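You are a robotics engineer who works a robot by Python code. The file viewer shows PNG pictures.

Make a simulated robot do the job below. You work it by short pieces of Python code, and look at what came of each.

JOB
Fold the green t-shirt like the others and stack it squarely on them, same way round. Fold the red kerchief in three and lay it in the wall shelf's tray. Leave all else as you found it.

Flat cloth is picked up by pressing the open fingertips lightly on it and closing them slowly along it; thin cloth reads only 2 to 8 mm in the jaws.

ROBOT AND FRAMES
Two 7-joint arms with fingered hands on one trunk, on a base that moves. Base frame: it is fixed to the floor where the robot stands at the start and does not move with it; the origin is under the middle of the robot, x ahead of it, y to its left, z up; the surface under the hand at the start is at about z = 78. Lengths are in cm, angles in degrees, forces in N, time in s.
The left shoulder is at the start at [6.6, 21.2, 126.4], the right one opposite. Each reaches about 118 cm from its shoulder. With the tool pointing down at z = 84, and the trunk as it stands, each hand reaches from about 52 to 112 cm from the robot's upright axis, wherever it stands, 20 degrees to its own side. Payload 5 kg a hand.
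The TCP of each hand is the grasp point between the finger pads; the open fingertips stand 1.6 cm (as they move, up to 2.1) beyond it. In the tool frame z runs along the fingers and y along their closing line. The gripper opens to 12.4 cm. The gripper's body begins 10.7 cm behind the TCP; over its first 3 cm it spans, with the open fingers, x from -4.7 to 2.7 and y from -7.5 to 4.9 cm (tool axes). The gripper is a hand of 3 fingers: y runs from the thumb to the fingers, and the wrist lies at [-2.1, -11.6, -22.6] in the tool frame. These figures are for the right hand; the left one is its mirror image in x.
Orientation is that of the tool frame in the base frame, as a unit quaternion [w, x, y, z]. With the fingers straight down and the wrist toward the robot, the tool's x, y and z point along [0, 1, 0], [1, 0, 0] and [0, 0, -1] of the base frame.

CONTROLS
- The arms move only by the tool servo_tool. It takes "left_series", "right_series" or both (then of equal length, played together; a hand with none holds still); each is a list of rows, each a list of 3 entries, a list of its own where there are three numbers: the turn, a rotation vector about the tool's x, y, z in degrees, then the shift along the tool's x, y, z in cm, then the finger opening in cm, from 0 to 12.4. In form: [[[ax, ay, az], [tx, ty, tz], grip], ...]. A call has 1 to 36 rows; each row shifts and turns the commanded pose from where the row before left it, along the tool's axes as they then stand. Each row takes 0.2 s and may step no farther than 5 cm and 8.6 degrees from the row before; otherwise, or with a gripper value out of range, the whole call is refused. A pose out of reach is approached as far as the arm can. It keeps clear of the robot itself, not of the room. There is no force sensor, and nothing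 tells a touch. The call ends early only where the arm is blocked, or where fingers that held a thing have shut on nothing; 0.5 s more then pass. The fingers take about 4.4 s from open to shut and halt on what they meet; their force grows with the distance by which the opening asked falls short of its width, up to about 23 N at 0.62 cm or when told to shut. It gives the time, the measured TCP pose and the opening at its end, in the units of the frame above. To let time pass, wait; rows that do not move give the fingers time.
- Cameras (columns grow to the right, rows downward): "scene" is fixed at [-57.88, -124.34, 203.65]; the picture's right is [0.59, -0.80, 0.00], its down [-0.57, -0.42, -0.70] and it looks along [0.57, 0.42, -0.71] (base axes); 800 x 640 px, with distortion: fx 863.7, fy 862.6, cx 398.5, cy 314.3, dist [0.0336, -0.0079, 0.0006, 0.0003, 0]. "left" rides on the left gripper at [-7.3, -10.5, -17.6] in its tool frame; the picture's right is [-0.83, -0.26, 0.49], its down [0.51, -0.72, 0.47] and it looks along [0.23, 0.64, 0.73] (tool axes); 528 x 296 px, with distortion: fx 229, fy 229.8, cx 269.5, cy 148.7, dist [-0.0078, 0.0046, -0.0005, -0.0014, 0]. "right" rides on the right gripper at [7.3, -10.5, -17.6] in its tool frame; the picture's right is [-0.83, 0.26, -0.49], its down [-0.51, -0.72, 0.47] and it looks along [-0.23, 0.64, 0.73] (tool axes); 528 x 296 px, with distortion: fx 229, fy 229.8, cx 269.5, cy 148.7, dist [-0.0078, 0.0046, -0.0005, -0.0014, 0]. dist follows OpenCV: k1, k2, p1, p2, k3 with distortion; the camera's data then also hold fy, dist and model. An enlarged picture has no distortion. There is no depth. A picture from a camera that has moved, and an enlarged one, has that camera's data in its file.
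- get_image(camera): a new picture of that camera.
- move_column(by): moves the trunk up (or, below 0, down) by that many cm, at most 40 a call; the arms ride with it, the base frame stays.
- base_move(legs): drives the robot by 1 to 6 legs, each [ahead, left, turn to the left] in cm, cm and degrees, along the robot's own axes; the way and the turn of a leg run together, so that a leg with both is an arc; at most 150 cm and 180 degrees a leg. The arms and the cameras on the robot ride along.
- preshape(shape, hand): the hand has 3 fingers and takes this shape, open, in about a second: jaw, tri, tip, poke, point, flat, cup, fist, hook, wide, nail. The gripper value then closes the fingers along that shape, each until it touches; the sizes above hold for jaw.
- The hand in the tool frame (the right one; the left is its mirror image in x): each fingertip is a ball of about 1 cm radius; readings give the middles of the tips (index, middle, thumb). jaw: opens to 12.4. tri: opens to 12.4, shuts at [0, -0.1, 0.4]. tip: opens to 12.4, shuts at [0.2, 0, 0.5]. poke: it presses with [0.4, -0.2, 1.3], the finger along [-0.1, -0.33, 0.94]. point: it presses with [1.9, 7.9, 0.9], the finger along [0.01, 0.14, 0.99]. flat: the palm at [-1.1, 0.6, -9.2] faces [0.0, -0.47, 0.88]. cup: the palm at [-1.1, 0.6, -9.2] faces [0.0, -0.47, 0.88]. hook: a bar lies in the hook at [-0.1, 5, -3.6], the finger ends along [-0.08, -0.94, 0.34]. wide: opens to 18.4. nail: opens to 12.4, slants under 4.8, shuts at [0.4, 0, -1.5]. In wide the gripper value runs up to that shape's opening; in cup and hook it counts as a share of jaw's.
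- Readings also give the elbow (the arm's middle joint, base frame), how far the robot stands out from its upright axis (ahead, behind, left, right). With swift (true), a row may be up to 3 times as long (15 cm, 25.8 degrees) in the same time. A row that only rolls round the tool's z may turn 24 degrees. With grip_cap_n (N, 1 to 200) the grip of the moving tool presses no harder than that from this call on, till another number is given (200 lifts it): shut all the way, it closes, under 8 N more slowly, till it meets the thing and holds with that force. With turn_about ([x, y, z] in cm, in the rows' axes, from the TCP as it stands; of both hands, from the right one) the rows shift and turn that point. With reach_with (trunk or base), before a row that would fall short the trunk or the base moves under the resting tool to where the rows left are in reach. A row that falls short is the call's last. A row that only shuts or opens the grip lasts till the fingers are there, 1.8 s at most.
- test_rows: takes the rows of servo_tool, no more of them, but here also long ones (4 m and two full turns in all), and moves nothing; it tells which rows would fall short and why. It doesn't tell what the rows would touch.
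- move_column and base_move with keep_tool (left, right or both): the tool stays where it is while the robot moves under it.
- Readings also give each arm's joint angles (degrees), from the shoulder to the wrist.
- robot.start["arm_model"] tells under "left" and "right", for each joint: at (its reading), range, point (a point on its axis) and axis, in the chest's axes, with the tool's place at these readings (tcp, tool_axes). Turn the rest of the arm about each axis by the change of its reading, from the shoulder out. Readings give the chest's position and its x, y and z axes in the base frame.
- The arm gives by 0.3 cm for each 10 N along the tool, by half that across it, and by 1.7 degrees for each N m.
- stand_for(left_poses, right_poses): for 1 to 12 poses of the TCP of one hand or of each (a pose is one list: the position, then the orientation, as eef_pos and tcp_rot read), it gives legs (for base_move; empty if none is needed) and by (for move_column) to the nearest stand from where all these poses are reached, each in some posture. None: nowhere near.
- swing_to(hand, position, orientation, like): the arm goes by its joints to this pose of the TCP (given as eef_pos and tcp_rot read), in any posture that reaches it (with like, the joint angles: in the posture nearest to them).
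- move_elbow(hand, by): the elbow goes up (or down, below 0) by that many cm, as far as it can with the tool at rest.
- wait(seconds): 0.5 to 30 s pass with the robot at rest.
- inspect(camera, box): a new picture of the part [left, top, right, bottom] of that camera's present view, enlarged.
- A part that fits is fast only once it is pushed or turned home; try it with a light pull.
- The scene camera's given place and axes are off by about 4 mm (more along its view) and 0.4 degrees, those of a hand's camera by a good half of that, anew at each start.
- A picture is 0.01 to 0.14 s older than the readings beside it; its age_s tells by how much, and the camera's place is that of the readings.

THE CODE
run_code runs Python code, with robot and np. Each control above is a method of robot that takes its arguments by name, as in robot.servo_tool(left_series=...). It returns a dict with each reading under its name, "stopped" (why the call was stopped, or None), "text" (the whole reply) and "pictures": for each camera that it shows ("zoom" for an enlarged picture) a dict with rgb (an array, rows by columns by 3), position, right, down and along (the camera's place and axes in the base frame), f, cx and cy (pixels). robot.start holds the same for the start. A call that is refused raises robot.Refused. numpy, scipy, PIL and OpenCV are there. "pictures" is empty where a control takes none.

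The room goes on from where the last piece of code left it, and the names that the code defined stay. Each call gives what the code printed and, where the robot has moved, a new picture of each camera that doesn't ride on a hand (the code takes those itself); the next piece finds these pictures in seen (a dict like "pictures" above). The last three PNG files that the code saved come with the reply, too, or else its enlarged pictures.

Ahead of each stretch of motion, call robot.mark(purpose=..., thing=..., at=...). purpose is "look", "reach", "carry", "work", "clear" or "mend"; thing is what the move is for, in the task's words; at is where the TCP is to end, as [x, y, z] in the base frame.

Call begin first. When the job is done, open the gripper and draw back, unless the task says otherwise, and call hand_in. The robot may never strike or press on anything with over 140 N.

Request:
begin()

```text
The code runs in /workdir/runs/start0.
time: 0.0
left_eef_pos: [58.86, -11.84, 93.3]
left_tcp_rot: [-0.002, 0.708, 0.706, -0.001]
left_gripper_width: 12.35
left_shape: jaw
left_fingertips: [[-0.87, 7.13, 0.34], [1.6, 7.18, 0.52], [-0.01, -7.19, 0.2]]
left_joint angles: [55.0, 1.3, -46.3, 120.1, -4.3, -114.5, 44.2]
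left_elbow: [32.69, 19.6, 86.21]
right_eef_pos: [42.19, -55.35, 95.31]
right_tcp_rot: [0.002, 0.71, 0.705, 0.002]
right_gripper_width: 12.37
right_shape: jaw
right_fingertips: [[0.88, 7.14, 0.41], [-1.57, 7.24, 0.46], [0.01, -7.25, 0.21]]
right_joint angles: [37.4, 126.5, -56.5, 131.8, 18.2, -9.9, 91.5]
right_elbow: [2.89, -61.41, 152.3]
trunk travel left (down, up): [-45.7, 10.7]
robot x, y, heading: [0.35, 0.13, 0.2]
stands out: [68.0, 26.0, 29.0, 70.0]
chest position: [4.78, 0.0, 127.29]
chest axes: [[0.9064, 0.0, -0.4224], [0.0, 1.0, 0.0], [0.4224, 0.0, 0.9064]]
at 0 s; pictures: scene
```

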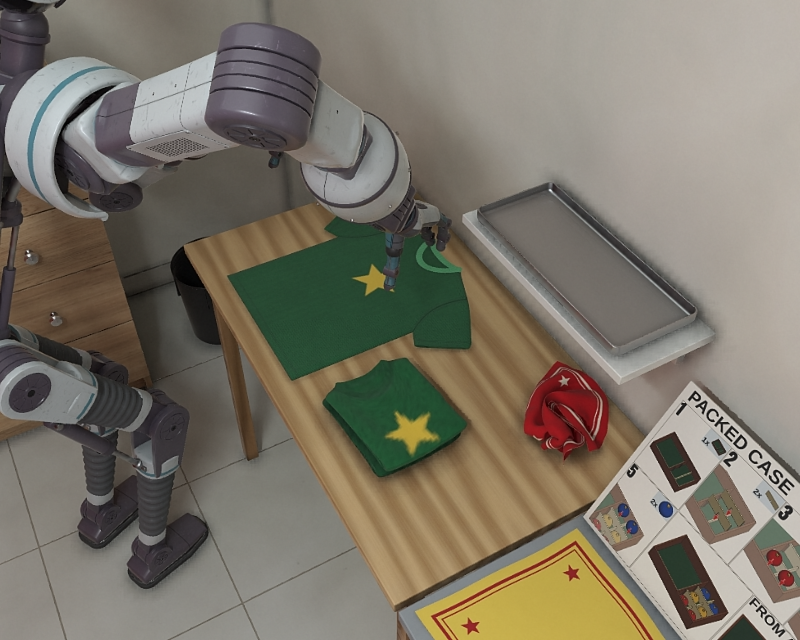

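```python
import cv2
from PIL import Image
print(robot.start.keys())
print({k:v for k,v in robot.start['pictures']['scene'].items() if k!='rgb'})
for c in ['left','right']:
    r=robot.get_image(camera=c)
    p=r['pictures'][c]
    print({k:v for k,v in p.items() if k!='rgb'})
    Image.fromarray(p['rgb']).resize((1056,592)).save(c+'.png')
r=robot.inspect(camera='scene',box=[180,150,740,600])
Image.fromarray(r['pictures']['zoom']['rgb']).save('z.png')
print(r['pictures']['zoom']['rgb'].shape)
print(robot.start['arm_model'])
```

```text
dict_keys(['stopped', 'text', 'time', 'left_eef_pos', 'left_tcp_rot', 'left_gripper_width', 'left_shape', 'left_fingertips', 'left_joint angles', 'left_elbow', 'right_eef_pos', 'right_tcp_rot', 'right_gripper_width', 'right_shape', 'right_fingertips', 'right_joint angles', 'right_elbow', 'trunk travel left (down, up)', 'robot x, y, heading', 'stands out', 'chest position', 'chest axes', 'pictures', 'arm_model'])
{'position': array([ -57.88, -124.34,  203.65]), 'right': array([ 0.5937, -0.8047,  0.    ]), 'down': array([-0.5724, -0.4224, -0.7028]), 'along': array([ 0.5655,  0.4173, -0.7114]), 'f': 863.7, 'cx': 398.5, 'cy': 314.3, 'fy': 862.6, 'dist': array([ 0.0336, -0.0079,  0.0006,  0.0003,  0.    ]), 'model': 'radial', 'age_s': 0.044}
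{'position': array([ 48.39, -19.12, 110.87]), 'right': array([-0.2686, -0.8273, -0.4934]), 'down': array([-0.7227,  0.5117, -0.4647]), 'along': array([ 0.6369,  0.2318, -0.7353]), 'f': 229.0, 'cx': 269.5, 'cy': 148.7, 'fy': 229.8, 'dist': array([-0.0078,  0.0046, -0.0005, -0.0014,  0.    ]), 'model': 'radial', 'age_s': 0.04}
{'position': array([ 31.67, -47.88, 112.87]), 'right': array([ 0.2537, -0.8324,  0.4927]), 'down': array([-0.7239, -0.5012, -0.4742]), 'along': array([ 0.6417, -0.2363, -0.7296]), 'f': 229.0, 'cx': 269.5, 'cy': 148.7, 'fy': 229.8, 'dist': array([-0.0078,  0.0046, -0.0005, -0.0014,  0.    ]), 'model': 'radial', 'age_s': 0.05}
(640, 800, 3)
{'left': {'at': [54.99, 1.28, -46.34, 120.07, -4.34, -114.48, 44.22], 'range': [[-66.0, 170.0], [-23.0, 147.0], [-147.0, 147.0], [2.0, 144.0], [-164.0, 164.0], [-115.0, 115.0], [-172.0, 172.0]], 'point': [[2.0, 12.79, 0.0], [2.0, 21.17, 0.0], [13.75, 21.49, -8.23], [42.64, 19.64, -25.45], [45.13, 9.41, -15.36], [43.44, -9.73, 7.72], [48.29, -9.72, 5.11]], 'axis': [[0.0, -1.0, 0.0], [0.5738, 0.0, 0.819], [-0.8188, -0.0223, 0.5736], [-0.4025, -0.6902, -0.6014], [0.0561, 0.6371, -0.7687], [-0.3321, -0.7142, -0.6161], [-0.8802, -0.0001, 0.4746]], 'slides': [False, False, False, False, False, False, False], 'tcp': [63.37, -11.84, -7.95], 'tool_axes': [[0.0016, 1.0, 0.0032], [0.9088, -0.0028, 0.4173], [0.4173, 0.0023, -0.9088]]}, 'right': {'at': [37.37, 126.48, -56.46, 131.84, 18.21, -9.88, 91.5], 'range': [[-66.0, 170.0], [-23.0, 147.0], [-147.0, 147.0], [2.0, 144.0], [-164.0, 164.0], [-115.0, 115.0], [-172.0, 172.0]], 'point': [[2.0, -12.8, 0.0], [2.0, -21.17, 0.0], [-3.18, -32.71, 6.78], [-12.23, -61.42, 21.9], [1.14, -62.4, 16.16], [27.29, -57.38, 2.28], [32.16, -57.4, -0.28]], 'axis': [[0.0, -1.0, 0.0], [-0.7947, 0.0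, -0.607], [-0.3609, -0.804, 0.4725], [0.3928, 0.3285, 0.859], [0.8709, 0.167, -0.4621], [0.4654, 0.0215, 0.8849], [0.8851, -0.0046, -0.4654]], 'slides': [False, False, False, False, False, False, False], 'tcp': [47.4, -55.34, -13.17], 'tool_axes': [[0.0063, 1.0, 0.002], [0.9043, -0.0065, 0.4268], [0.4268, -0.0008, -0.9043]]}}
at 0 s; pictures: left.png, right.png, z.png
```

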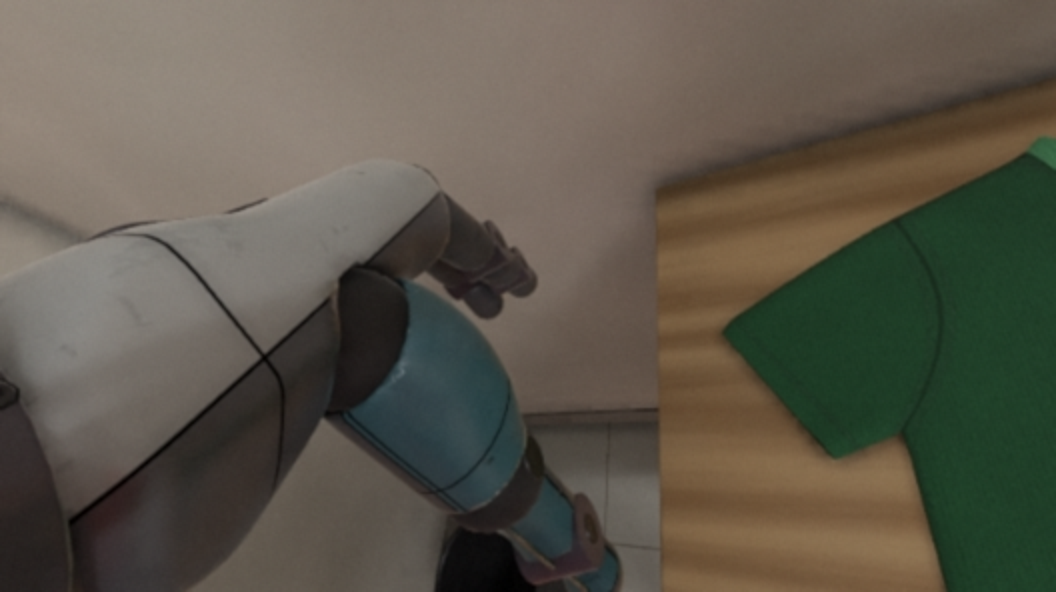

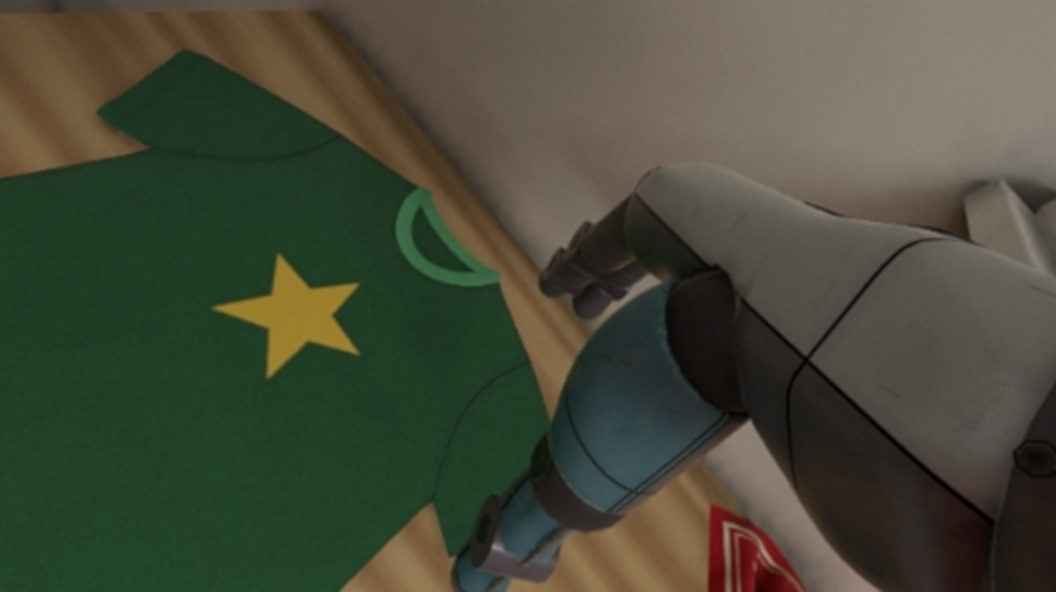

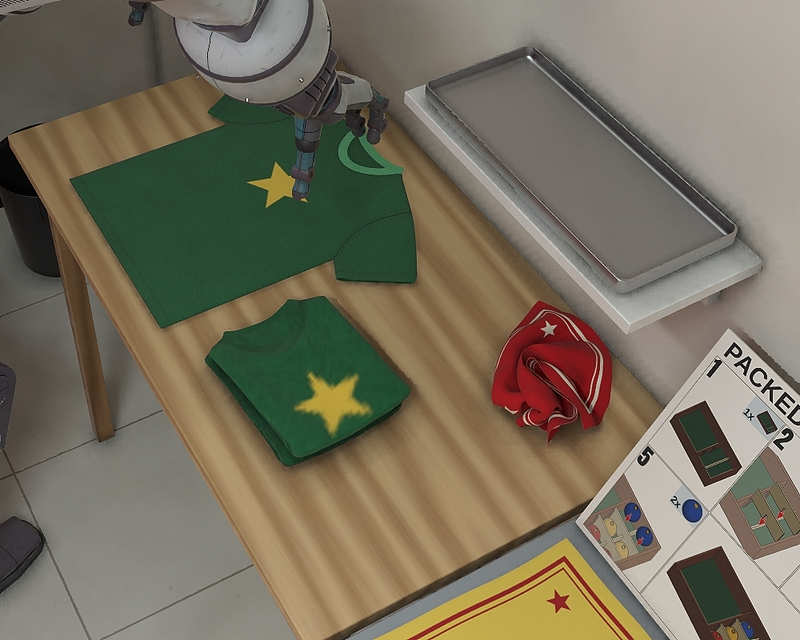

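```python
def zoom(cam,box,name):
    r=robot.inspect(camera=cam,box=box)
    p=r['pictures']['zoom']
    Image.fromarray(p['rgb']).save(name)
    return p
zs=zoom('scene',[310,345,485,485],'a.png')
zk=zoom('scene',[490,345,650,473],'b.png')
zt=zoom('scene',[450,170,730,394],'c.png')
print({k:v for k,v in zs.items() if k!='rgb'})
```

```text
{'position': array([ -57.88, -124.34,  203.65]), 'right': array([ 0.5937, -0.8047,  0.    ]), 'down': array([-0.5724, -0.4224, -0.7028]), 'along': array([ 0.5655,  0.4173, -0.7114]), 'f': 3950.4, 'cx': 404.4, 'cy': -140.7, 'age_s': 0.044}
at 0 s; pictures: a.png, b.png, c.png
```

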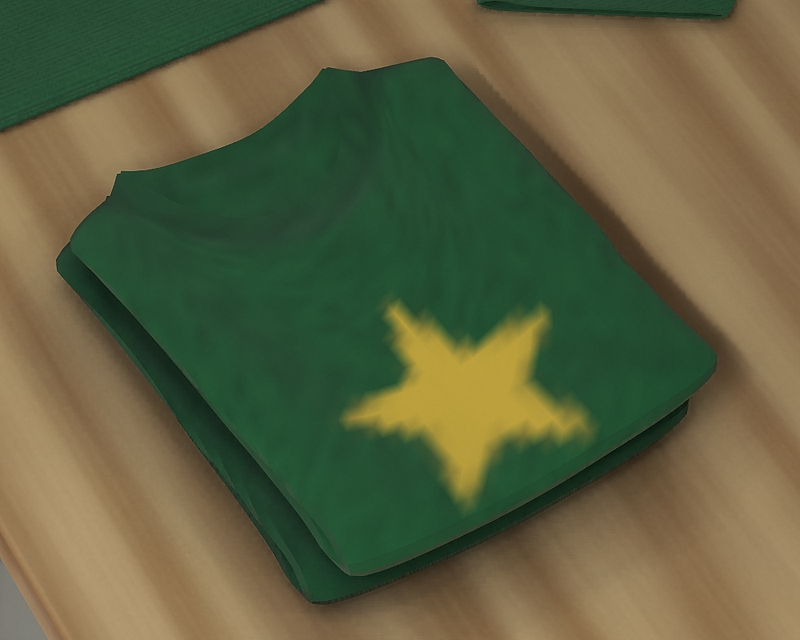

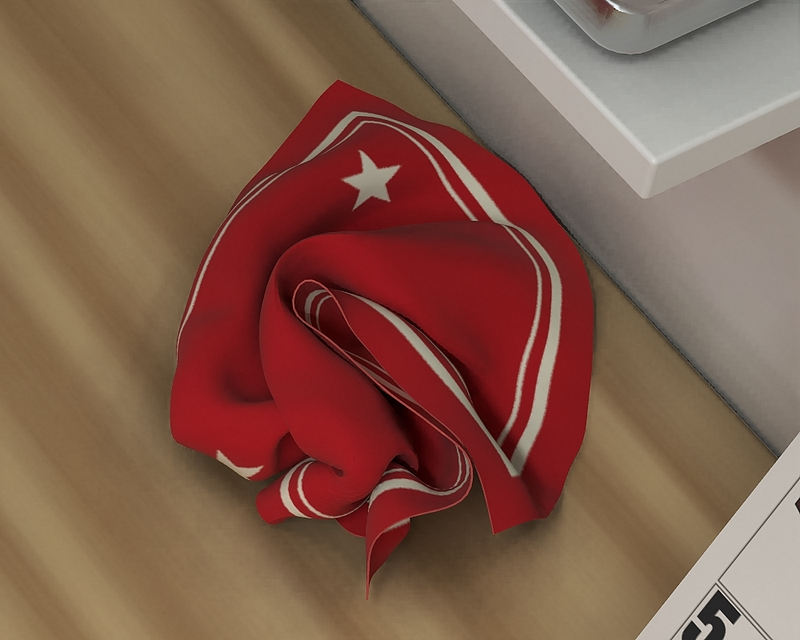

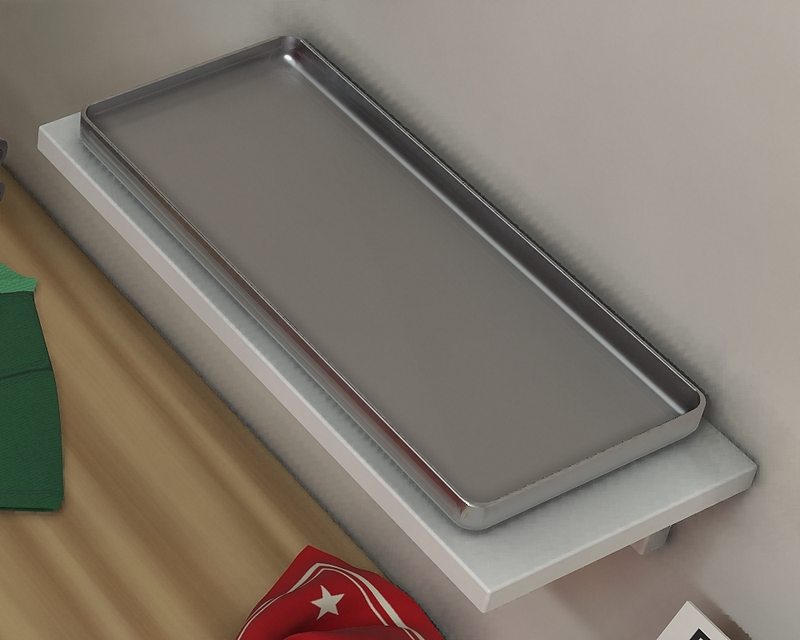

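```python
def proj(p,X):
    X=np.asarray(X,float); d=X-p['position']
    x=d@p['right']; y=d@p['down']; z=d@p['along']
    x=x/z;y=y/z
    if 'dist' in p and p['dist'] is not None:
        k1,k2,p1,p2,k3=p['dist']; r2=x*x+y*y
        rad=1+k1*r2+k2*r2*r2+k3*r2**3
        x,y=x*rad+2*p1*x*y+p2*(r2+2*x*x), y*rad+p1*(r2+2*y*y)+2*p2*x*y
    u=p['f']*x+p['cx']; v=p.get('fy',p['f'])*y+p['cy']
    u=np.where(z>0,u,-1e4)
    return np.stack([u,v],-1)
def ray(p,uv):
    K=np.array([[p['f'],0,p['cx']],[0,p.get('fy',p['f']),p['cy']],[0,0,1.]])
    d=np.array(p['dist'],float) if 'dist' in p else np.zeros(5)
    xy=cv2.undistortPoints(np.array([[uv]],float),K,d)[0,0]
    v=p['along']+xy[0]*p['right']+xy[1]*p['down']
    return v/np.linalg.norm(v)
def unp(p,uv,z=78):
    v=ray(p,uv); t=(z-p['position'][2])/v[2]
    return p['position']+t*v
def tri(obs):
    A=np.zeros((3,3));b=np.zeros(3)
    for p,uv in obs:
        v=ray(p,uv);M=np.eye(3)-np.outer(v,v);A+=M;b+=M@p['position']
    X=np.linalg.solve(A,b)
    res=[np.linalg.norm(np.cross(X-p['position'],ray(p,uv))) for p,uv in obs]
    return X.round(2),np.round(res,2)
def ortho(p,xr,yr,z=78,s=8,grid=5,name=None):
    # picture up = +x, left = +y
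    xs=np.arange(xr[1],xr[0],-1/s); ys=np.arange(yr[1],yr[0],-1/s)
    Y,X=np.meshgrid(ys,xs)
    uv=proj(p,np.stack([X,Y,np.full_like(X,z)],-1)).astype(np.float32)
    im=cv2.remap(p['rgb'],uv[...,0],uv[...,1],cv2.INTER_CUBIC).copy()
    if grid:
        ov=im.copy()
        for x in range(int(np.ceil(xr[0]/grid))*grid,int(xr[1])+1,grid):
            r=int(round((xr[1]-x)*s)); cv2.line(ov,(0,r),(im.shape[1],r),(255,255,255),1)
        for y in range(int(np.ceil(yr[0]/grid))*grid,int(yr[1])+1,grid):
            c=int(round((yr[1]-y)*s)); cv2.line(ov,(c,0),(c,im.shape[0]),(255,255,255),1)
        im=cv2.addWeighted(ov,.25,im,.75,0)
        for x in range(int(np.ceil(xr[0]/grid))*grid,int(xr[1])+1,grid):
            r=int(round((xr[1]-x)*s)); cv2.putText(im,str(x),(2,r-2),0,.4,(0,255,255),1)
        for y in range(int(np.ceil(yr[0]/grid))*grid,int(yr[1])+1,grid):
            c=int(round((yr[1]-y)*s)); cv2.putText(im,str(y),(c+1,12),0,.4,(0,255,255),1)
    if name: Image.fromarray(im).save(name)
    return im
S0=robot.start['pictures']['scene']
L0=robot.get_image(camera='left')['pictures']['left']
R0=robot.get_image(camera='right')['pictures']['right']
ortho(S0,(10,95),(-125,10),s=9,name='a.png')
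ortho(R0,(10,95),(-80,10),s=9,name='b.png')
ortho(L0,(10,95),(-80,10),s=9,name='c.png');
```

```text
at 0 s; pictures: a.png, b.png, c.png
```

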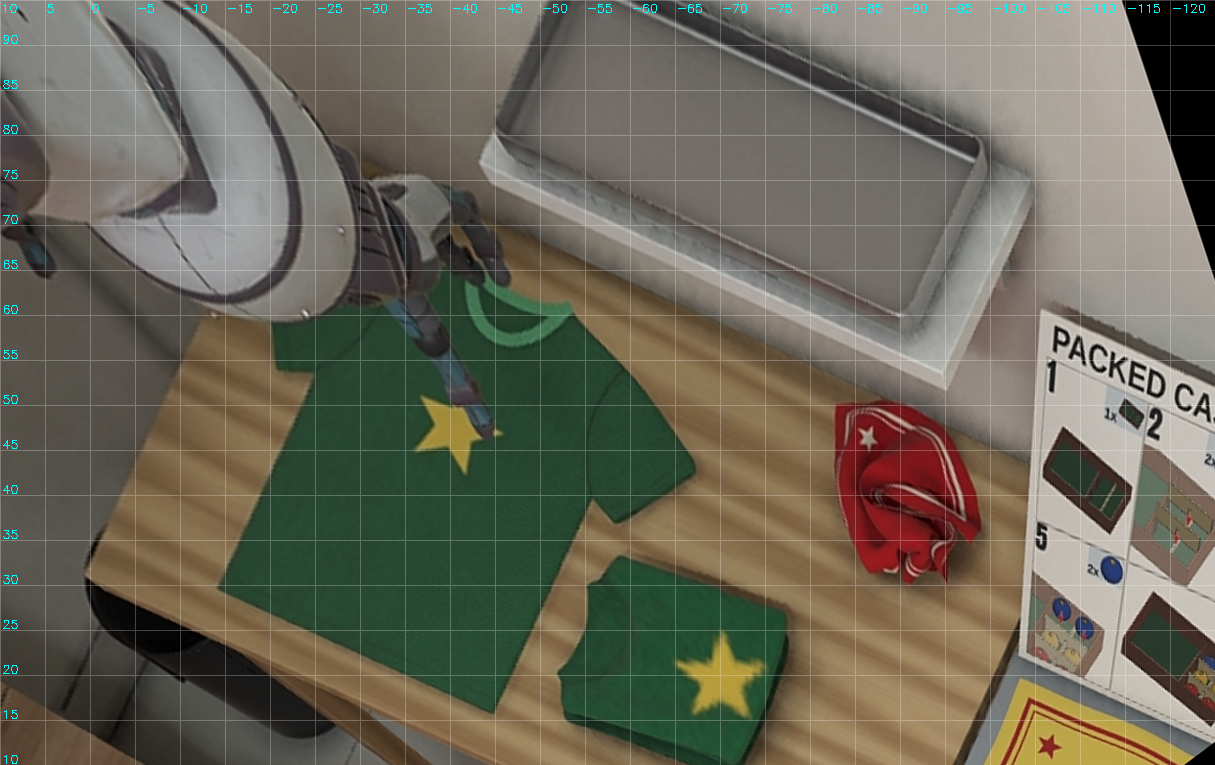

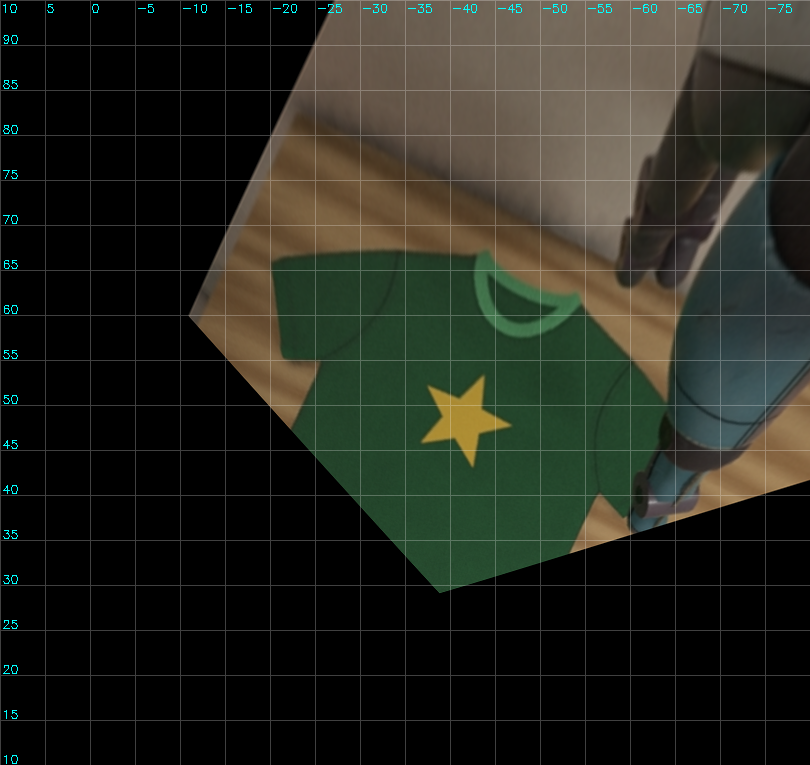

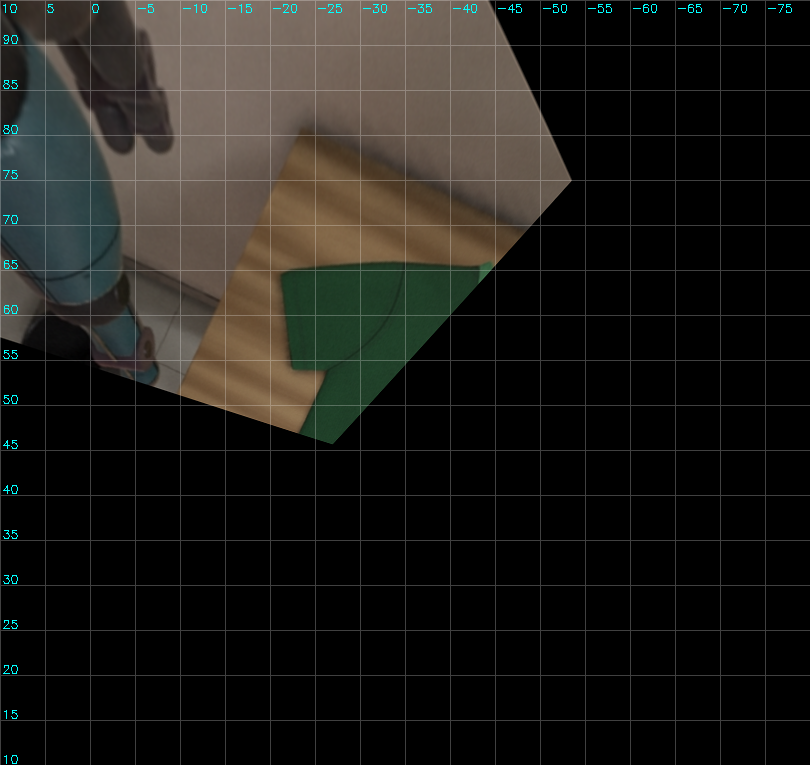

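```python
za=zoom('scene',[170,190,370,350],'a.png')
zb=zoom('scene',[320,200,500,344],'b.png')
zc=zoom('scene',[360,440,800,640],'c.png')
```

```text
at 0 s; pictures: a.png, b.png, c.png
```

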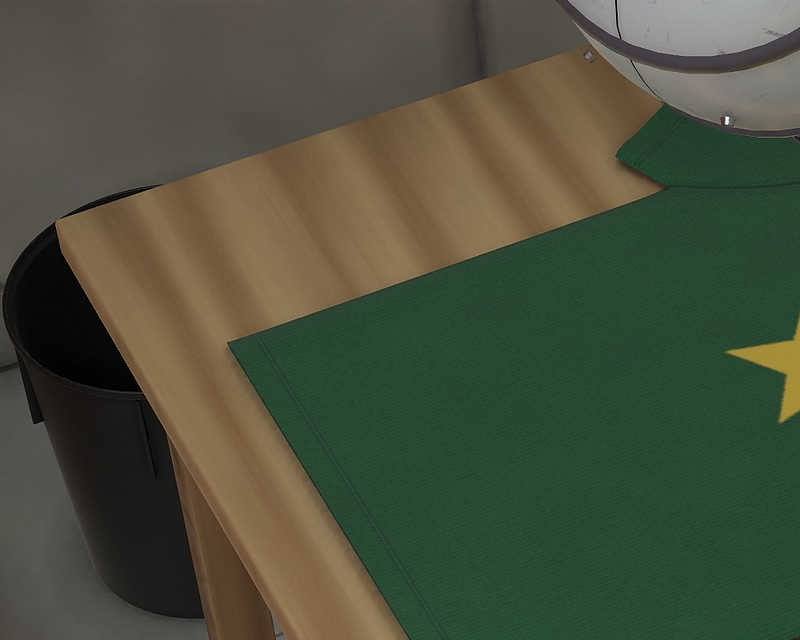

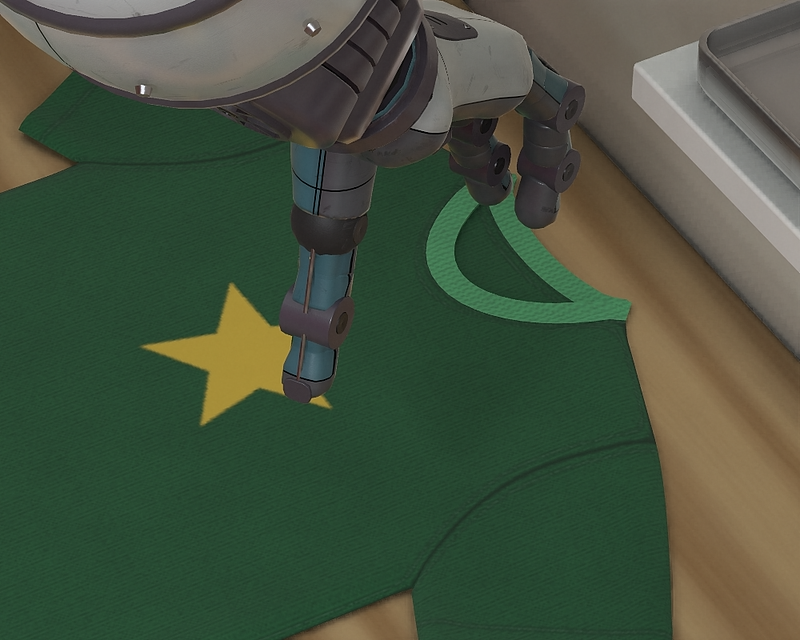

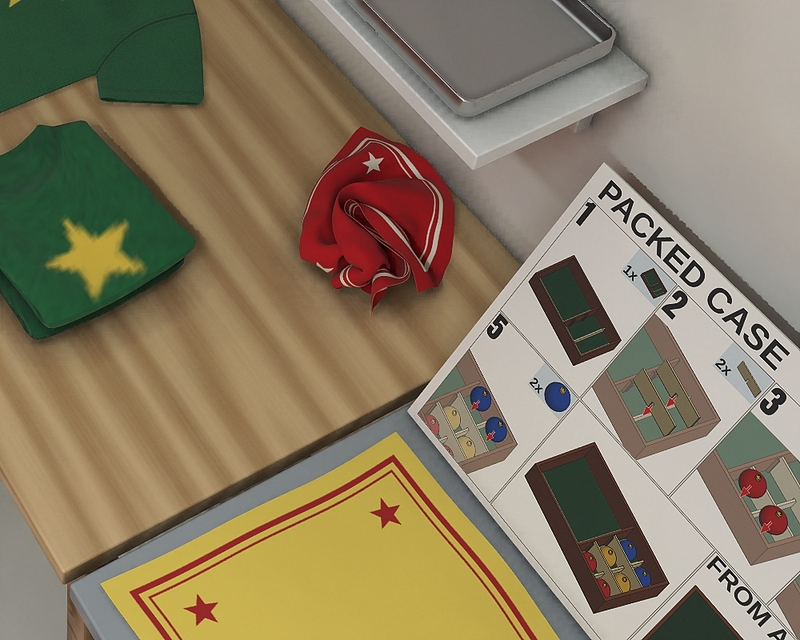

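```python
zr=zoom('right',[30,0,330,240],'a.png')
zl=zoom('left',[300,40,528,240],'b.png')
print(zr['rgb'].shape,zl['rgb'].shape)
zr2=zoom('right',[330,60,528,296],'c.png')
```

```text
(296, 528, 3) (296, 528, 3)
at 0 s; pictures: a.png, b.png, c.png
```

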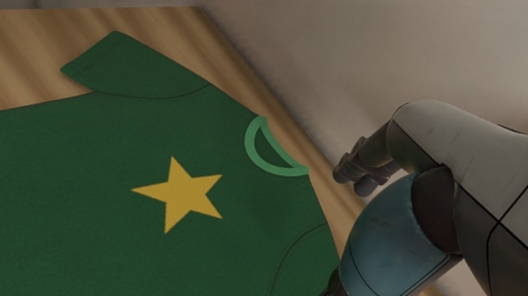

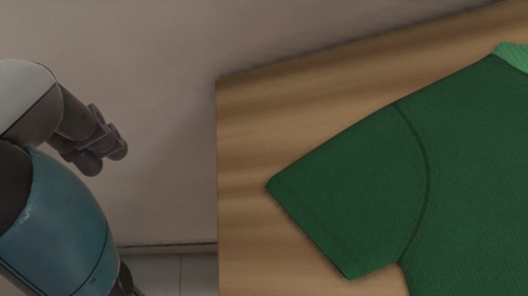

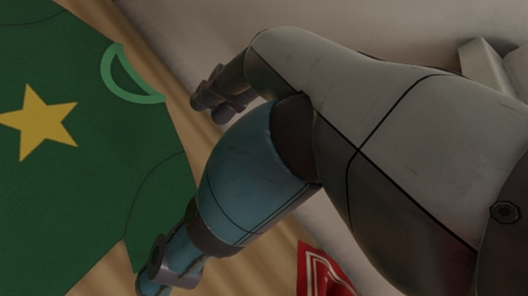

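```python
print('star L',tri([(zb,(140,347)),(zr,(131,189))]))
print('star top',tri([(zb,(232,282)),(zr,(172,155))]))
print('star bot',tri([(zb,(201,427)),(zr,(166,235))]))
print('star r',tri([(zb,(333,408)),(zr,(223,219))]))
print('collar r',tri([(zb,(630,302)),(zr,(308,167))]))
print('armpit L',tri([(za,(667,187)),(zr,(95,91)),(zl,(398,262))]))
print('armpit L rl',tri([(zr,(95,91)),(zl,(398,262))]))
print('sleeve low L',tri([(za,(615,156)),(zr,(60,69)),(zl,(350,280))]))
print('sleeve low L rl',tri([(zr,(60,69)),(zl,(350,280))]))
print('sleeve up L rl',tri([(zr,(115,31)),(zl,(264,186))]))
print('table corner',tri([(zr,(196,7)),(zl,(216,81))]))
print('armpit R',tri([(zb,(412,588)),(zr2,(124,238))]))
print('kerchief corner',tri([(zk,(337,80)),(zr2,(298,239))]))
print('shelf corner',tri([(zt,(38,127)),(zr2,(458,47))]))
for n,p,uv in [('tFL',za,(57,222)),('tFR',zc,(65,572)),('tleft',za,(580,48)),('tright',zc,(425,383)),('hemL',za,(228,343)),('hemR',S0,(293,379)),('back',zk,(780,462)),('back2',zk,(355,5))]:
    print(n,unp(p,uv,78).round(1))
```

```text
star L (array([ 45.75, -36.1 ,  77.37]), array([0.63, 0.63]))
star top (array([ 51.51, -37.25,  78.31]), array([0.65, 0.65]))
star bot (array([ 42.47, -42.37,  78.25]), array([0.59, 0.59]))
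star r (array([ 46.82, -46.76,  78.83]), array([0.56, 0.56]))
collar r (array([ 60.91, -53.83,  79.22]), array([0.45, 0.45]))
armpit L (array([ 53.68, -25.95,  78.8 ]), array([0.87, 0.88, 0.07]))
armpit L rl (array([ 54.  , -26.21,  78.98]), array([0.45, 0.45]))
sleeve low L (array([ 53.68, -22.24,  79.29]), array([0.92, 0.78, 0.19]))
sleeve low L rl (array([ 53.95, -22.54,  79.67]), array([0.32, 0.32]))
sleeve up L rl (array([ 64.27, -21.21,  79.21]), array([0.31, 0.31]))
table corner (array([ 80.36, -23.58,  78.73]), array([0.35, 0.35]))
armpit R (array([ 39.85, -56.31,  78.34]), array([0.5, 0.5]))
kerchief corner (array([ 50.26, -83.01,  78.25]), array([0.35, 0.35]))
shelf corner (array([ 45.86, -61.68, 109.1 ]), array([1.81, 1.81]))
tFL [31.1  0.4 78. ]
tFR [ -8.6 -87.4  78. ]
tleft [ 60.2 -12.9  78. ]
tright [  25.8 -103.1   78. ]
hemL [ 29.6 -14.3  78. ]
hemR [ 16.1 -44.8  78. ]
back [  43.4 -104.7   78. ]
back2 [ 53.9 -81.6  78. ]
at 0 s; pictures: none, as the robot has not moved
```

```python
TH=np.radians(-24.3)
RT=np.array([[np.cos(TH),-np.sin(TH),0],[np.sin(TH),np.cos(TH),0],[0,0,1]])  # table->base
def T(p): return np.asarray(p,float)@RT
def B(p): return np.asarray(p,float)@RT.T
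def camT(p):
    q=dict(p)
    for k in ['position','right','down','along']: q[k]=T(p[k])
    return q
def unpX(p,uv,X):
    v=ray(p,uv); t=(X-p['position'][0])/v[0]; return p['position']+t*v
for n,p,uv in [('tFL',za,(57,222)),('tFR',zc,(65,572)),('tleft',za,(580,48)),('tright',zc,(425,383)),('back',zk,(780,462)),('back2',zk,(355,5)),('corner',zl,(216,81)),('corner',zr,(196,7))]:
    print(n,unp(camT(p),uv,78).round(1))
for Xw in [83,84,85,86]:
    c=unpX(camT(zt),(757,467),Xw); print(Xw,c.round(1),[unp(camT(zt),uv,c[2]).round(1) for uv in [(489,594),(38,127)]])
ortho(camT(S0),(20,90),(-100,20),s=10,name='a.png')
z1=zoom('scene',[400,300,480,364],'b.png')
z2=zoom('scene',[260,330,340,394],'c.png')
```

```text
tFL [28.2 13.1 78. ]
tFR [ 28.1 -83.2  78. ]
tleft [60.2 13.  78. ]
tright [ 66.  -83.4  78. ]
back [ 82.6 -77.6  78. ]
back2 [ 82.7 -52.2  78. ]
corner [83.2 11.7 78. ]
corner [84.2 12.8 78. ]
83 [ 83.  -82.8 109.7] [array([ 65.1, -82.8, 109.7]), array([ 65.3, -40.5, 109.7])]
84 [ 84.  -82.2 108.6] [array([ 65.9, -82.1, 108.6]), array([ 66. , -39.3, 108.6])]
85 [ 85.  -81.5 107.5] [array([ 66.7, -81.5, 107.5]), array([ 66.8, -38.2, 107.5])]
86 [ 86.  -80.9 106.4] [array([ 67.5, -80.9, 106.4]), array([ 67.6, -37. , 106.4])]
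at 0 s; pictures: a.png, b.png, c.png
```

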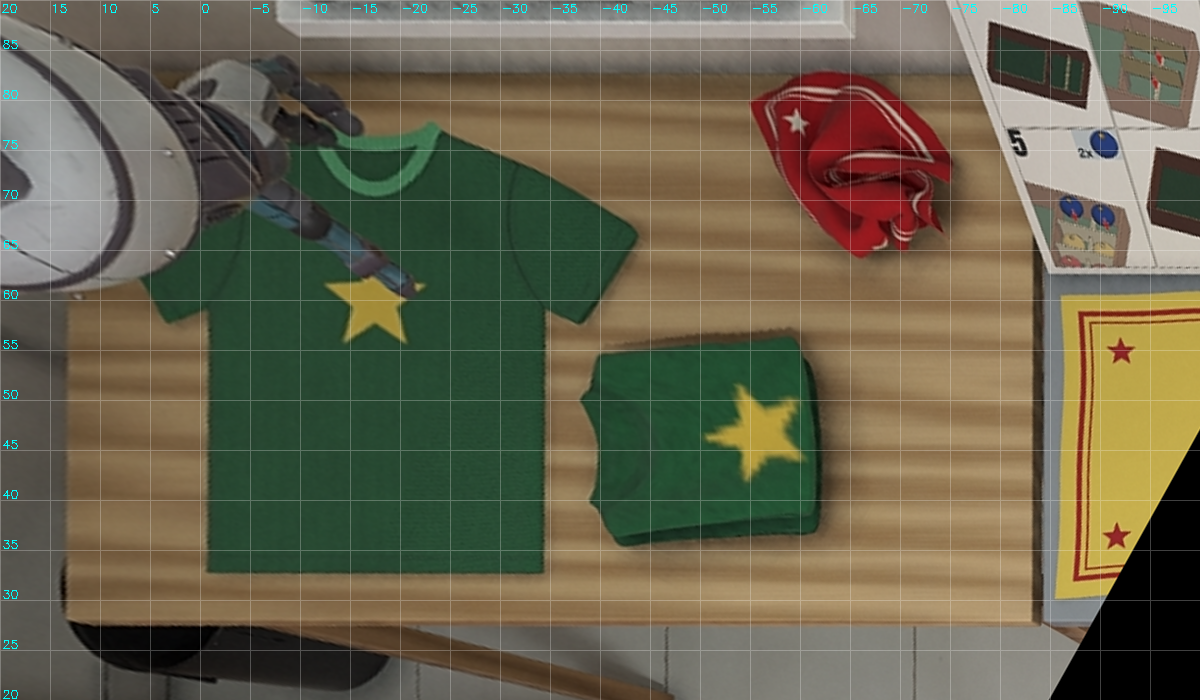

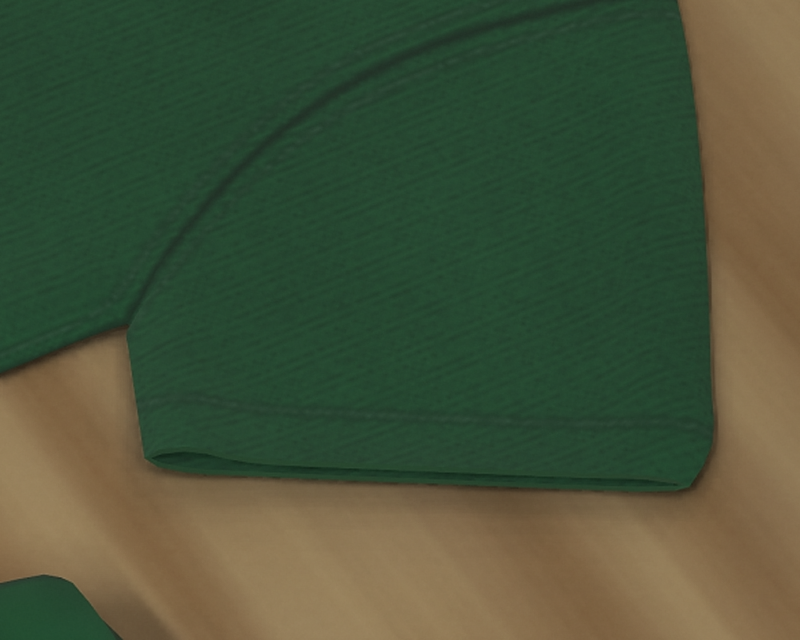

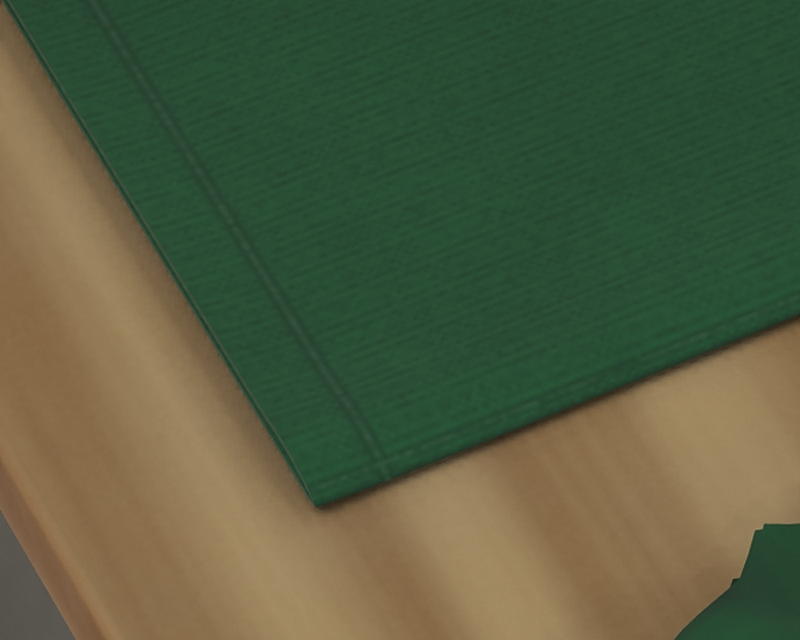

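```python
from scipy.spatial.transform import Rotation as Rot, Slerp
from scipy.optimize import least_squares
AM=robot.start['arm_model']
def fk_chest(h,q):
    m=AM[h]; R=np.eye(3); t=np.zeros(3); pts=[];axs=[]
    for i in range(7):
        a=np.array(m['axis'][i]);a=a/np.linalg.norm(a); p=np.array(m['point'][i])
        pts.append(R@p+t); axs.append(R@a)
        Ri=Rot.from_rotvec(a*np.radians(q[i]-m['at'][i])).as_matrix()
        t=R@(p-Ri@p)+t; R=R@Ri
    return R@np.array(m['tcp'])+t, R@np.array(m['tool_axes']).T, np.array(pts), np.array(axs)
def chest(r): return np.array(r['chest position']), np.array(r['chest axes']).T
def fk(h,q,ch):
    p,R,pts,axs=fk_chest(h,q); c,C=ch
    return c+C@p, C@R, c+pts@C.T
st=robot.start
for h in ['left','right']:
    p,R,pts=fk(h,st[h+'_joint angles'],chest(st)); print(p.round(2)); print(pts.round(1))
    print(((pts-p)@R).round(1))
im=S0['rgb'].copy()
for h in ['left','right']:
    p,R,pts=fk(h,st[h+'_joint angles'],chest(st))
    for X in list(pts)+[p]:
        u=proj(S0,X); d=(X-S0['position'])@S0['along']
        cv2.circle(im,tuple(int(a) for a in u),3,(255,0,0),-1)
        if h=='right': cv2.circle(im,tuple(int(a) for a in u),int(7*863/d),(255,255,0),1)
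Image.fromarray(im).resize((1200,960)).save('a.png')
print(robot.start['text'])
```

```text
[ 58.87 -11.81  93.34]
[[  6.6  12.8 126.4]
 [  6.6  21.2 126.4]
 [ 13.8  21.5 114. ]
 [ 32.7  19.7  86.2]
 [ 39.2   9.4  94.3]
 [ 47.4  -9.7 116. ]
 [ 50.7  -9.7 111.5]]
[[ 24.5 -52.5 -32.8]
 [ 32.9 -52.6 -32.7]
 [ 33.2 -45.3 -20.4]
 [ 31.4 -26.2   7.3]
 [ 21.2 -19.7  -0.8]
 [  2.1 -11.6 -22.6]
 [  2.1  -8.3 -18.2]]
[ 42.18 -55.42  95.34]
[[  6.6 -12.8 126.4]
 [  6.6 -21.2 126.4]
 [  4.8 -32.7 134.8]
 [  2.9 -61.4 152.3]
 [ 12.6 -62.4 141.5]
 [ 30.5 -57.4 117.8]
 [ 33.8 -57.5 113.5]]
[[ 42.3 -35.7 -31.4]
 [ 33.9 -35.7 -31.3]
 [ 22.4 -37.4 -39.7]
 [ -6.4 -38.9 -57.2]
 [ -7.3 -29.3 -46.3]
 [ -2.1 -11.6 -22.6]
 [ -2.1  -8.3 -18.2]]
time: 0.0
left_eef_pos: [58.86, -11.84, 93.3]
left_tcp_rot: [-0.002, 0.708, 0.706, -0.001]
left_gripper_width: 12.35
left_shape: jaw
left_fingertips: [[-0.87, 7.13, 0.34], [1.6, 7.18, 0.52], [-0.01, -7.19, 0.2]]
left_joint angles: [55.0, 1.3, -46.3, 120.1, -4.3, -114.5, 44.2]
left_elbow: [32.69, 19.6, 86.21]
right_eef_pos: [42.19, -55.35, 95.31]
right_tcp_rot: [0.002, 0.71, 0.705, 0.002]
right_gripper_width: 12.37
right_shape: jaw
right_fingertips: [[0.88, 7.14, 0.41], [-1.57, 7.24, 0.46], [0.01, -7.25, 0.21]]
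right_joint angles: [37.4, 126.5, -56.5, 131.8, 18.2, -9.9, 91.5]
right_elbow: [2.89, -61.41, 152.3]
trunk travel left (down, up): [-45.7, 10.7]
robot x, y, heading: [0.35, 0.13, 0.2]
stands out: [68.0, 26.0, 29.0, 70.0]
chest position: [4.78, 0.0, 127.29]
chest axes: [[0.9064, 0.0, -0.4224], [0.0, 1.0, 0.0], [0.4224, 0.0, 0.9064]]
at 0 s; pictures: a.png
```

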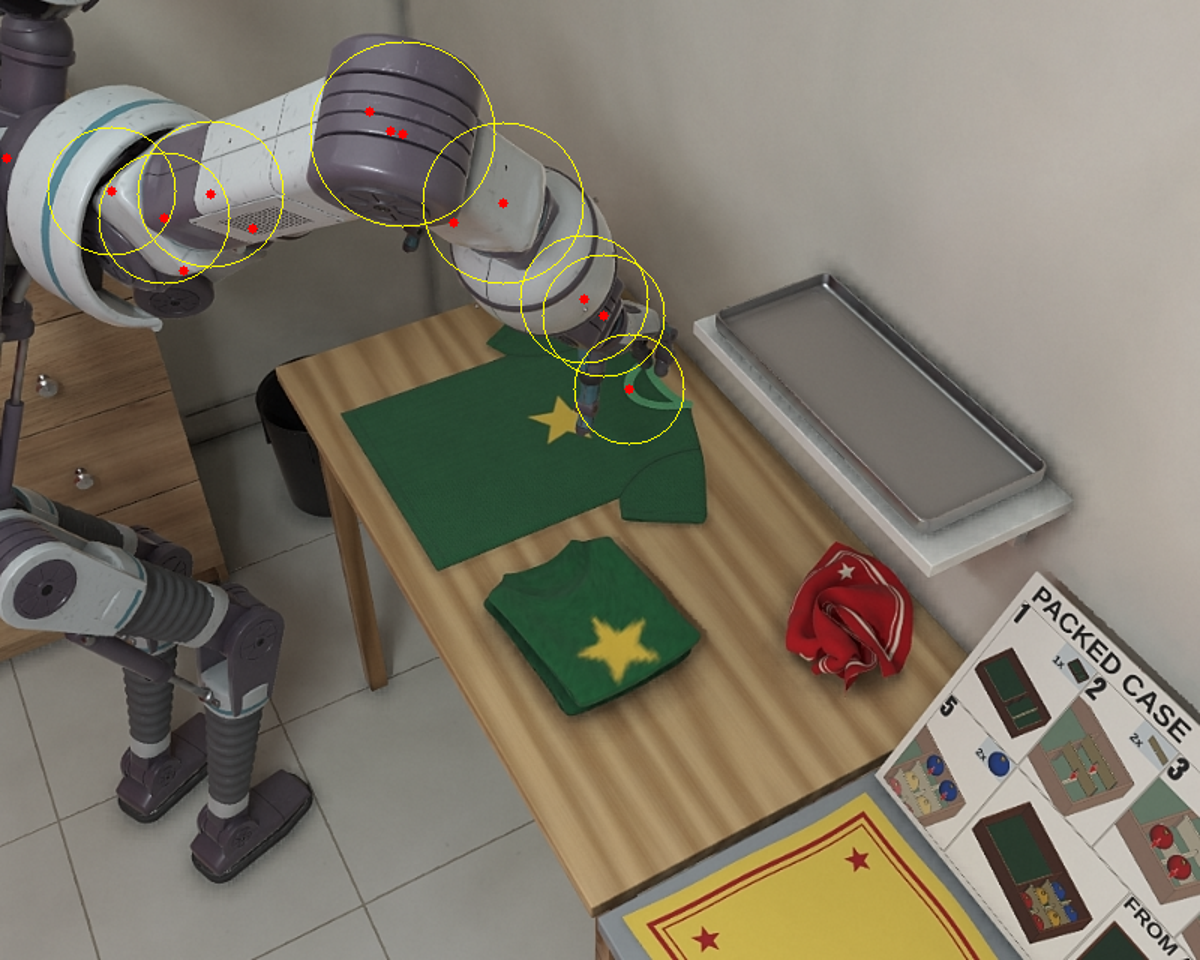

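```python
R0T=np.array([[0,1,0],[1,0,0],[0,0,-1.]])
def ori(yaw=0,pitch=0,roll=0):
    # table frame. pitch>0: fingers point ahead (tool +y side); roll>0: fingers point to the hand's left
    return Rot.from_euler('z',yaw,degrees=True).as_matrix()@Rot.from_euler('x',roll,degrees=True).as_matrix()@Rot.from_euler('y',-pitch,degrees=True).as_matrix()@R0T
def quat(R):
    q=Rot.from_matrix(R).as_quat(); return [q[3],q[0],q[1],q[2]]
def q2R(q): return Rot.from_quat([q[1],q[2],q[3],q[0]]).as_matrix()
def chest_at(X,Y,hd,dz=0):
    Rz=Rot.from_euler('z',hd,degrees=True).as_matrix()
    c,C=chest(st); return np.array([X,Y,dz])+Rz@c, Rz@C
def ik(h,p,R,ch,q0,wel=None):
    rg=np.array(AM[h]['range']); q=np.clip(np.array(q0,float),rg[:,0],rg[:,1]); c,C=ch
    pc=C.T@(np.array(p)-c); Rc=C.T@R
    for it in range(60):
        P,Rr,pts,axs=fk_chest(h,q)
        e=np.r_[pc-P,30*Rot.from_matrix(Rc@Rr.T).as_rotvec()]
        if np.linalg.norm(e)<0.05: break
        J=np.vstack([np.cross(axs,P-pts).T,30*axs.T])
        free=np.ones(7)
        for k in range(3):
            Jf=J*free
            dq=np.degrees(Jf.T@np.linalg.solve(Jf@Jf.T+4*np.eye(6),e))
            bad=((q<=rg[:,0])&(dq<0))|((q>=rg[:,1])&(dq>0))
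            if not bad.any(): break
            free[bad]=0
        m=np.abs(dq).max()
        if m>15: dq*=15/m
        q=np.clip(q+dq,rg[:,0],rg[:,1])
    return q,np.linalg.norm(e)
rng=np.random.default_rng(0)
def iks(h,p,R,ch,n=14):
    rg=np.array(AM[h]['range']); out=[]
    for k in range(n):
        q0=np.array([rng.uniform(0,90),rng.uniform(0,130),rng.uniform(-80,20),100,rng.uniform(-60,60),rng.uniform(-70,0),rng.uniform(0,100)])
        q,e=ik(h,p,R,ch,q0)
        if e<0.3:
            mg=np.minimum(q-rg[:,0],rg[:,1]-q).min()
            out.append((mg,q,fk(h,q,ch)[2][3]))
    return out
import time
t0=time.time()
for X0 in [-8,-18]:
  ch=chest_at(X0,-15,0)
  print('stand',X0)
  for h,p,o in [('left',(71,-3,79.5),(0,0)),('right',(71,-31,79.5),(0,0)),('left',(75,0,123),(0,30)),('left',(35,0,80),(0,0)),('left',(35,0,80),(0,40)),('left',(73,3,79.5),(-70,0)),('left',(73,-29,79.5),(-70,0)),('right',(42,10,79.5),(70,0)),('right',(42,-36,79.5),(70,0)),('right',(33,-20,79.5),(30,20))]:
    s=iks(h,p,ori(*o),ch,8)
    if s:
        b=max(s,key=lambda a:a[0]); print(h,p,o,len(s),round(b[0]),b[1].round(),b[2].round(),'elbow z',round(min(a[2][2] for a in s)),round(max(a[2][2] for a in s)))
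    else: print(h,p,o,'none')
print(time.time()-t0)
print(T(unp(S0,(150,388),0)),T(unp(S0,(0,442),0)))
```

```text
stand -8
left (71, -3, 79.5) (0, 0) 8 46 [ 97.  40. -95.  98.  37. -61.  75.] [ 35.  34. 114.] elbow z 92 128
right (71, -31, 79.5) (0, 0) 8 46 [ 94.  44. -91.  98.  37. -60.  70.] [ 33. -67. 113.] elbow z 87 131
left (75, 0, 123) (0, 30) 8 30 [106.  47. -66. 114.  32. -77.  63.] [ 33.  39. 122.] elbow z 100 154
left (35, 0, 80) (0, 0) none
left (35, 0, 80) (0, 40) 8 5 [ 11.  52. -53. 139. -61. -67.  87.] [-7. 42. 95.] elbow z 90 99
left (73, 3, 79.5) (-70, 0) 8 50 [ 76.  37. -54.  76.  85. -65. -47.] [ 31.  33. 103.] elbow z 96 130
left (73, -29, 79.5) (-70, 0) 6 38 [ 90.  15. -79.  69.  80. -50. -23.] [ 42.  15. 107.] elbow z 105 118
right (42, 10, 79.5) (70, 0) 7 35 [ 93.  15. -99. 109.  45. -52.  35.] [ 42. -45. 108.] elbow z 84 108
right (42, -36, 79.5) (70, 0) 8 20 [ 85.  72. -91. 124.  79. -36. -22.] [ 15. -80. 117.] elbow z 103 138
right (33, -20, 79.5) (30, 20) 7 1 [  1.  29. -25. 143.   3. -52.  13.] [-15. -58.  86.] elbow z 86 102
stand -18
left (71, -3, 79.5) (0, 0) 8 49 [ 77.  28. -59.  80.  30. -66.  46.] [ 24.  26. 101.] elbow z 91 101
right (71, -31, 79.5) (0, 0) 8 45 [ 68.  25. -42.  80.  25. -70.  34.] [ 21. -54.  96.] elbow z 89 96
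left (75, 0, 123) (0, 30) 8 45 [104.  39. -62.  98.  30. -70.  54.] [ 27.  34. 121.] elbow z 107 150
left (35, 0, 80) (0, 0) 8 10 [ 61.  55. -68. 134.  17. -82.  75.] [  7.  43. 103.] elbow z 81 128
left (35, 0, 80) (0, 40) 8 11 [ -1.  19. -17. 133. -37. -36.  47.] [-28.  21.  84.] elbow z 83 98
left (73, 3, 79.5) (-70, 0) 4 48 [ 85.  26. -55.  50.  88. -67. -61.] [ 28.  24. 106.] elbow z 104 126
left (73, -29, 79.5) (-70, 0) 7 26 [ 98.   3. -89.  39. 105. -48. -46.] [ 35.   5. 113.] elbow z 103 123
right (42, 10, 79.5) (70, 0) 7 37 [ 79.  14. -78.  97.  51. -59.   8.] [ 27. -44.  99.] elbow z 88 99
right (42, -36, 79.5) (70, 0) 8 11 [-42. 136.  23. 111. -10.   8.  89.] [ 23. -68. 137.] elbow z 124 142
right (33, -20, 79.5) (30, 20) 8 9 [ 22.  38. -35. 135.   7. -53.  26.] [-10. -64.  87.] elbow z 87 95
0.7531535625457764
[1.52608512e+01 4.78386909e+01 2.84217094e-14] [-2.83369163e+01  4.93563980e+01 -2.84217094e-14]
at 0 s; pictures: none, as the robot has not moved
```

```python
def leg_to(cur,tgt):
    # cur,tgt: (x,y,heading) in base frame
    th=np.radians(tgt[2]-cur[2]); h=np.radians(cur[2])
    d=np.array([[np.cos(h),np.sin(h)],[-np.sin(h),np.cos(h)]])@(np.array(tgt[:2])-np.array(cur[:2]))
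    if abs(th)>1e-4:
        V=np.array([[np.sin(th)/th,-(1-np.cos(th))/th],[(1-np.cos(th))/th,np.sin(th)/th]]); d=np.linalg.solve(V,d)
    return [float(d[0]),float(d[1]),float(np.degrees(th))]
def poseT(r,h): return T(r[h+'_eef_pos']), RT.T@q2R(r[h+'_tcp_rot'])
def show(r):
    print('t',r['time'],'stopped',r['stopped'])
    for h in ['left','right']:
        p,R=poseT(r,h); e=Rot.from_matrix(R@R0T.T).as_euler('ZXY',degrees=True)
        print(h,'T',p.round(2),'ypr',np.round([e[0],-e[2],e[1]],1),'grip',r[h+'_gripper_width'],'elbow',T(r[h+'_elbow']).round(),'q',r[h+'_joint angles'])
    b=r['robot x, y, heading']; print('base T',T([b[0],b[1],0])[:2].round(1),round(b[2]+24.3,1),'chest z',r['chest position'][2])
tg=B([-17,-17,0])
legs=[[-12,0,0],leg_to((-12,0,0),(tg[0],tg[1],-24.3))]
print(legs)
robot.mark(purpose='reach',thing='green t-shirt',at=B([42,-29,93]).tolist())
r=robot.base_move(legs=legs); last=r
show(r); print(r['text'])
def hand_pics():
    out={}
    for c in ['left','right']:
        out[c]=camT(robot.get_image(camera=c)['pictures'][c])
    return out
H1=hand_pics()
Image.fromarray(np.vstack([cv2.resize(H1[c]['rgb'],None,fx=2,fy=2,interpolation=cv2.INTER_CUBIC) for c in ['left','right']])).save('a.png')
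```

```text
[[-12, 0, 0], [-8.529804611010336, -10.594744320052532, -24.3]]
t 3.1 stopped None
left T [ 41.67 -28.99  93.3 ] ypr [-0.5 -0.4  0.1] grip 12.37 elbow [16.  3. 86.] q [55.0, 1.3, -46.4, 120.1, -4.4, -114.5, 44.2]
right T [ 24.88 -72.44  95.32] ypr [-0.6  0.3 -0. ] grip 12.38 elbow [-14. -78. 152.] q [37.4, 126.5, -56.5, 131.8, 18.2, -9.9, 91.5]
base T [-17.3 -17. ] -0.2 chest z 127.27
time: 3.1
left_eef_pos: [26.05, -43.57, 93.3]
left_tcp_rot: [-0.003, 0.842, 0.539, -0.001]
left_gripper_width: 12.37
left_shape: jaw
left_fingertips: [[-0.87, 7.13, 0.34], [1.6, 7.18, 0.52], [-0.01, -7.19, 0.2]]
left_joint angles: [55.0, 1.3, -46.4, 120.1, -4.4, -114.5, 44.2]
left_elbow: [15.2, -4.09, 86.19]
right_eef_pos: [-7.13, -76.26, 95.32]
right_tcp_rot: [0.002, 0.843, 0.538, 0.001]
right_gripper_width: 12.38
right_shape: jaw
right_fingertips: [[0.88, 7.14, 0.41], [-1.57, 7.24, 0.46], [0.01, -7.25, 0.21]]
right_joint angles: [37.4, 126.5, -56.5, 131.8, 18.2, -9.9, 91.5]
right_elbow: [-45.4, -65.49, 152.29]
trunk travel left (down, up): [-45.7, 10.7]
robot x, y, heading: [-22.78, -8.42, -24.5]
stands out: [68.0, 26.0, 29.0, 70.0]
chest position: [-18.24, -10.38, 127.27]
chest axes: [[0.8246, -0.3757, -0.4228], [0.4145, 0.9101, -0.0002], [0.3849, -0.1751, 0.9062]]
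at 3 s; pictures: scene, a.png
```

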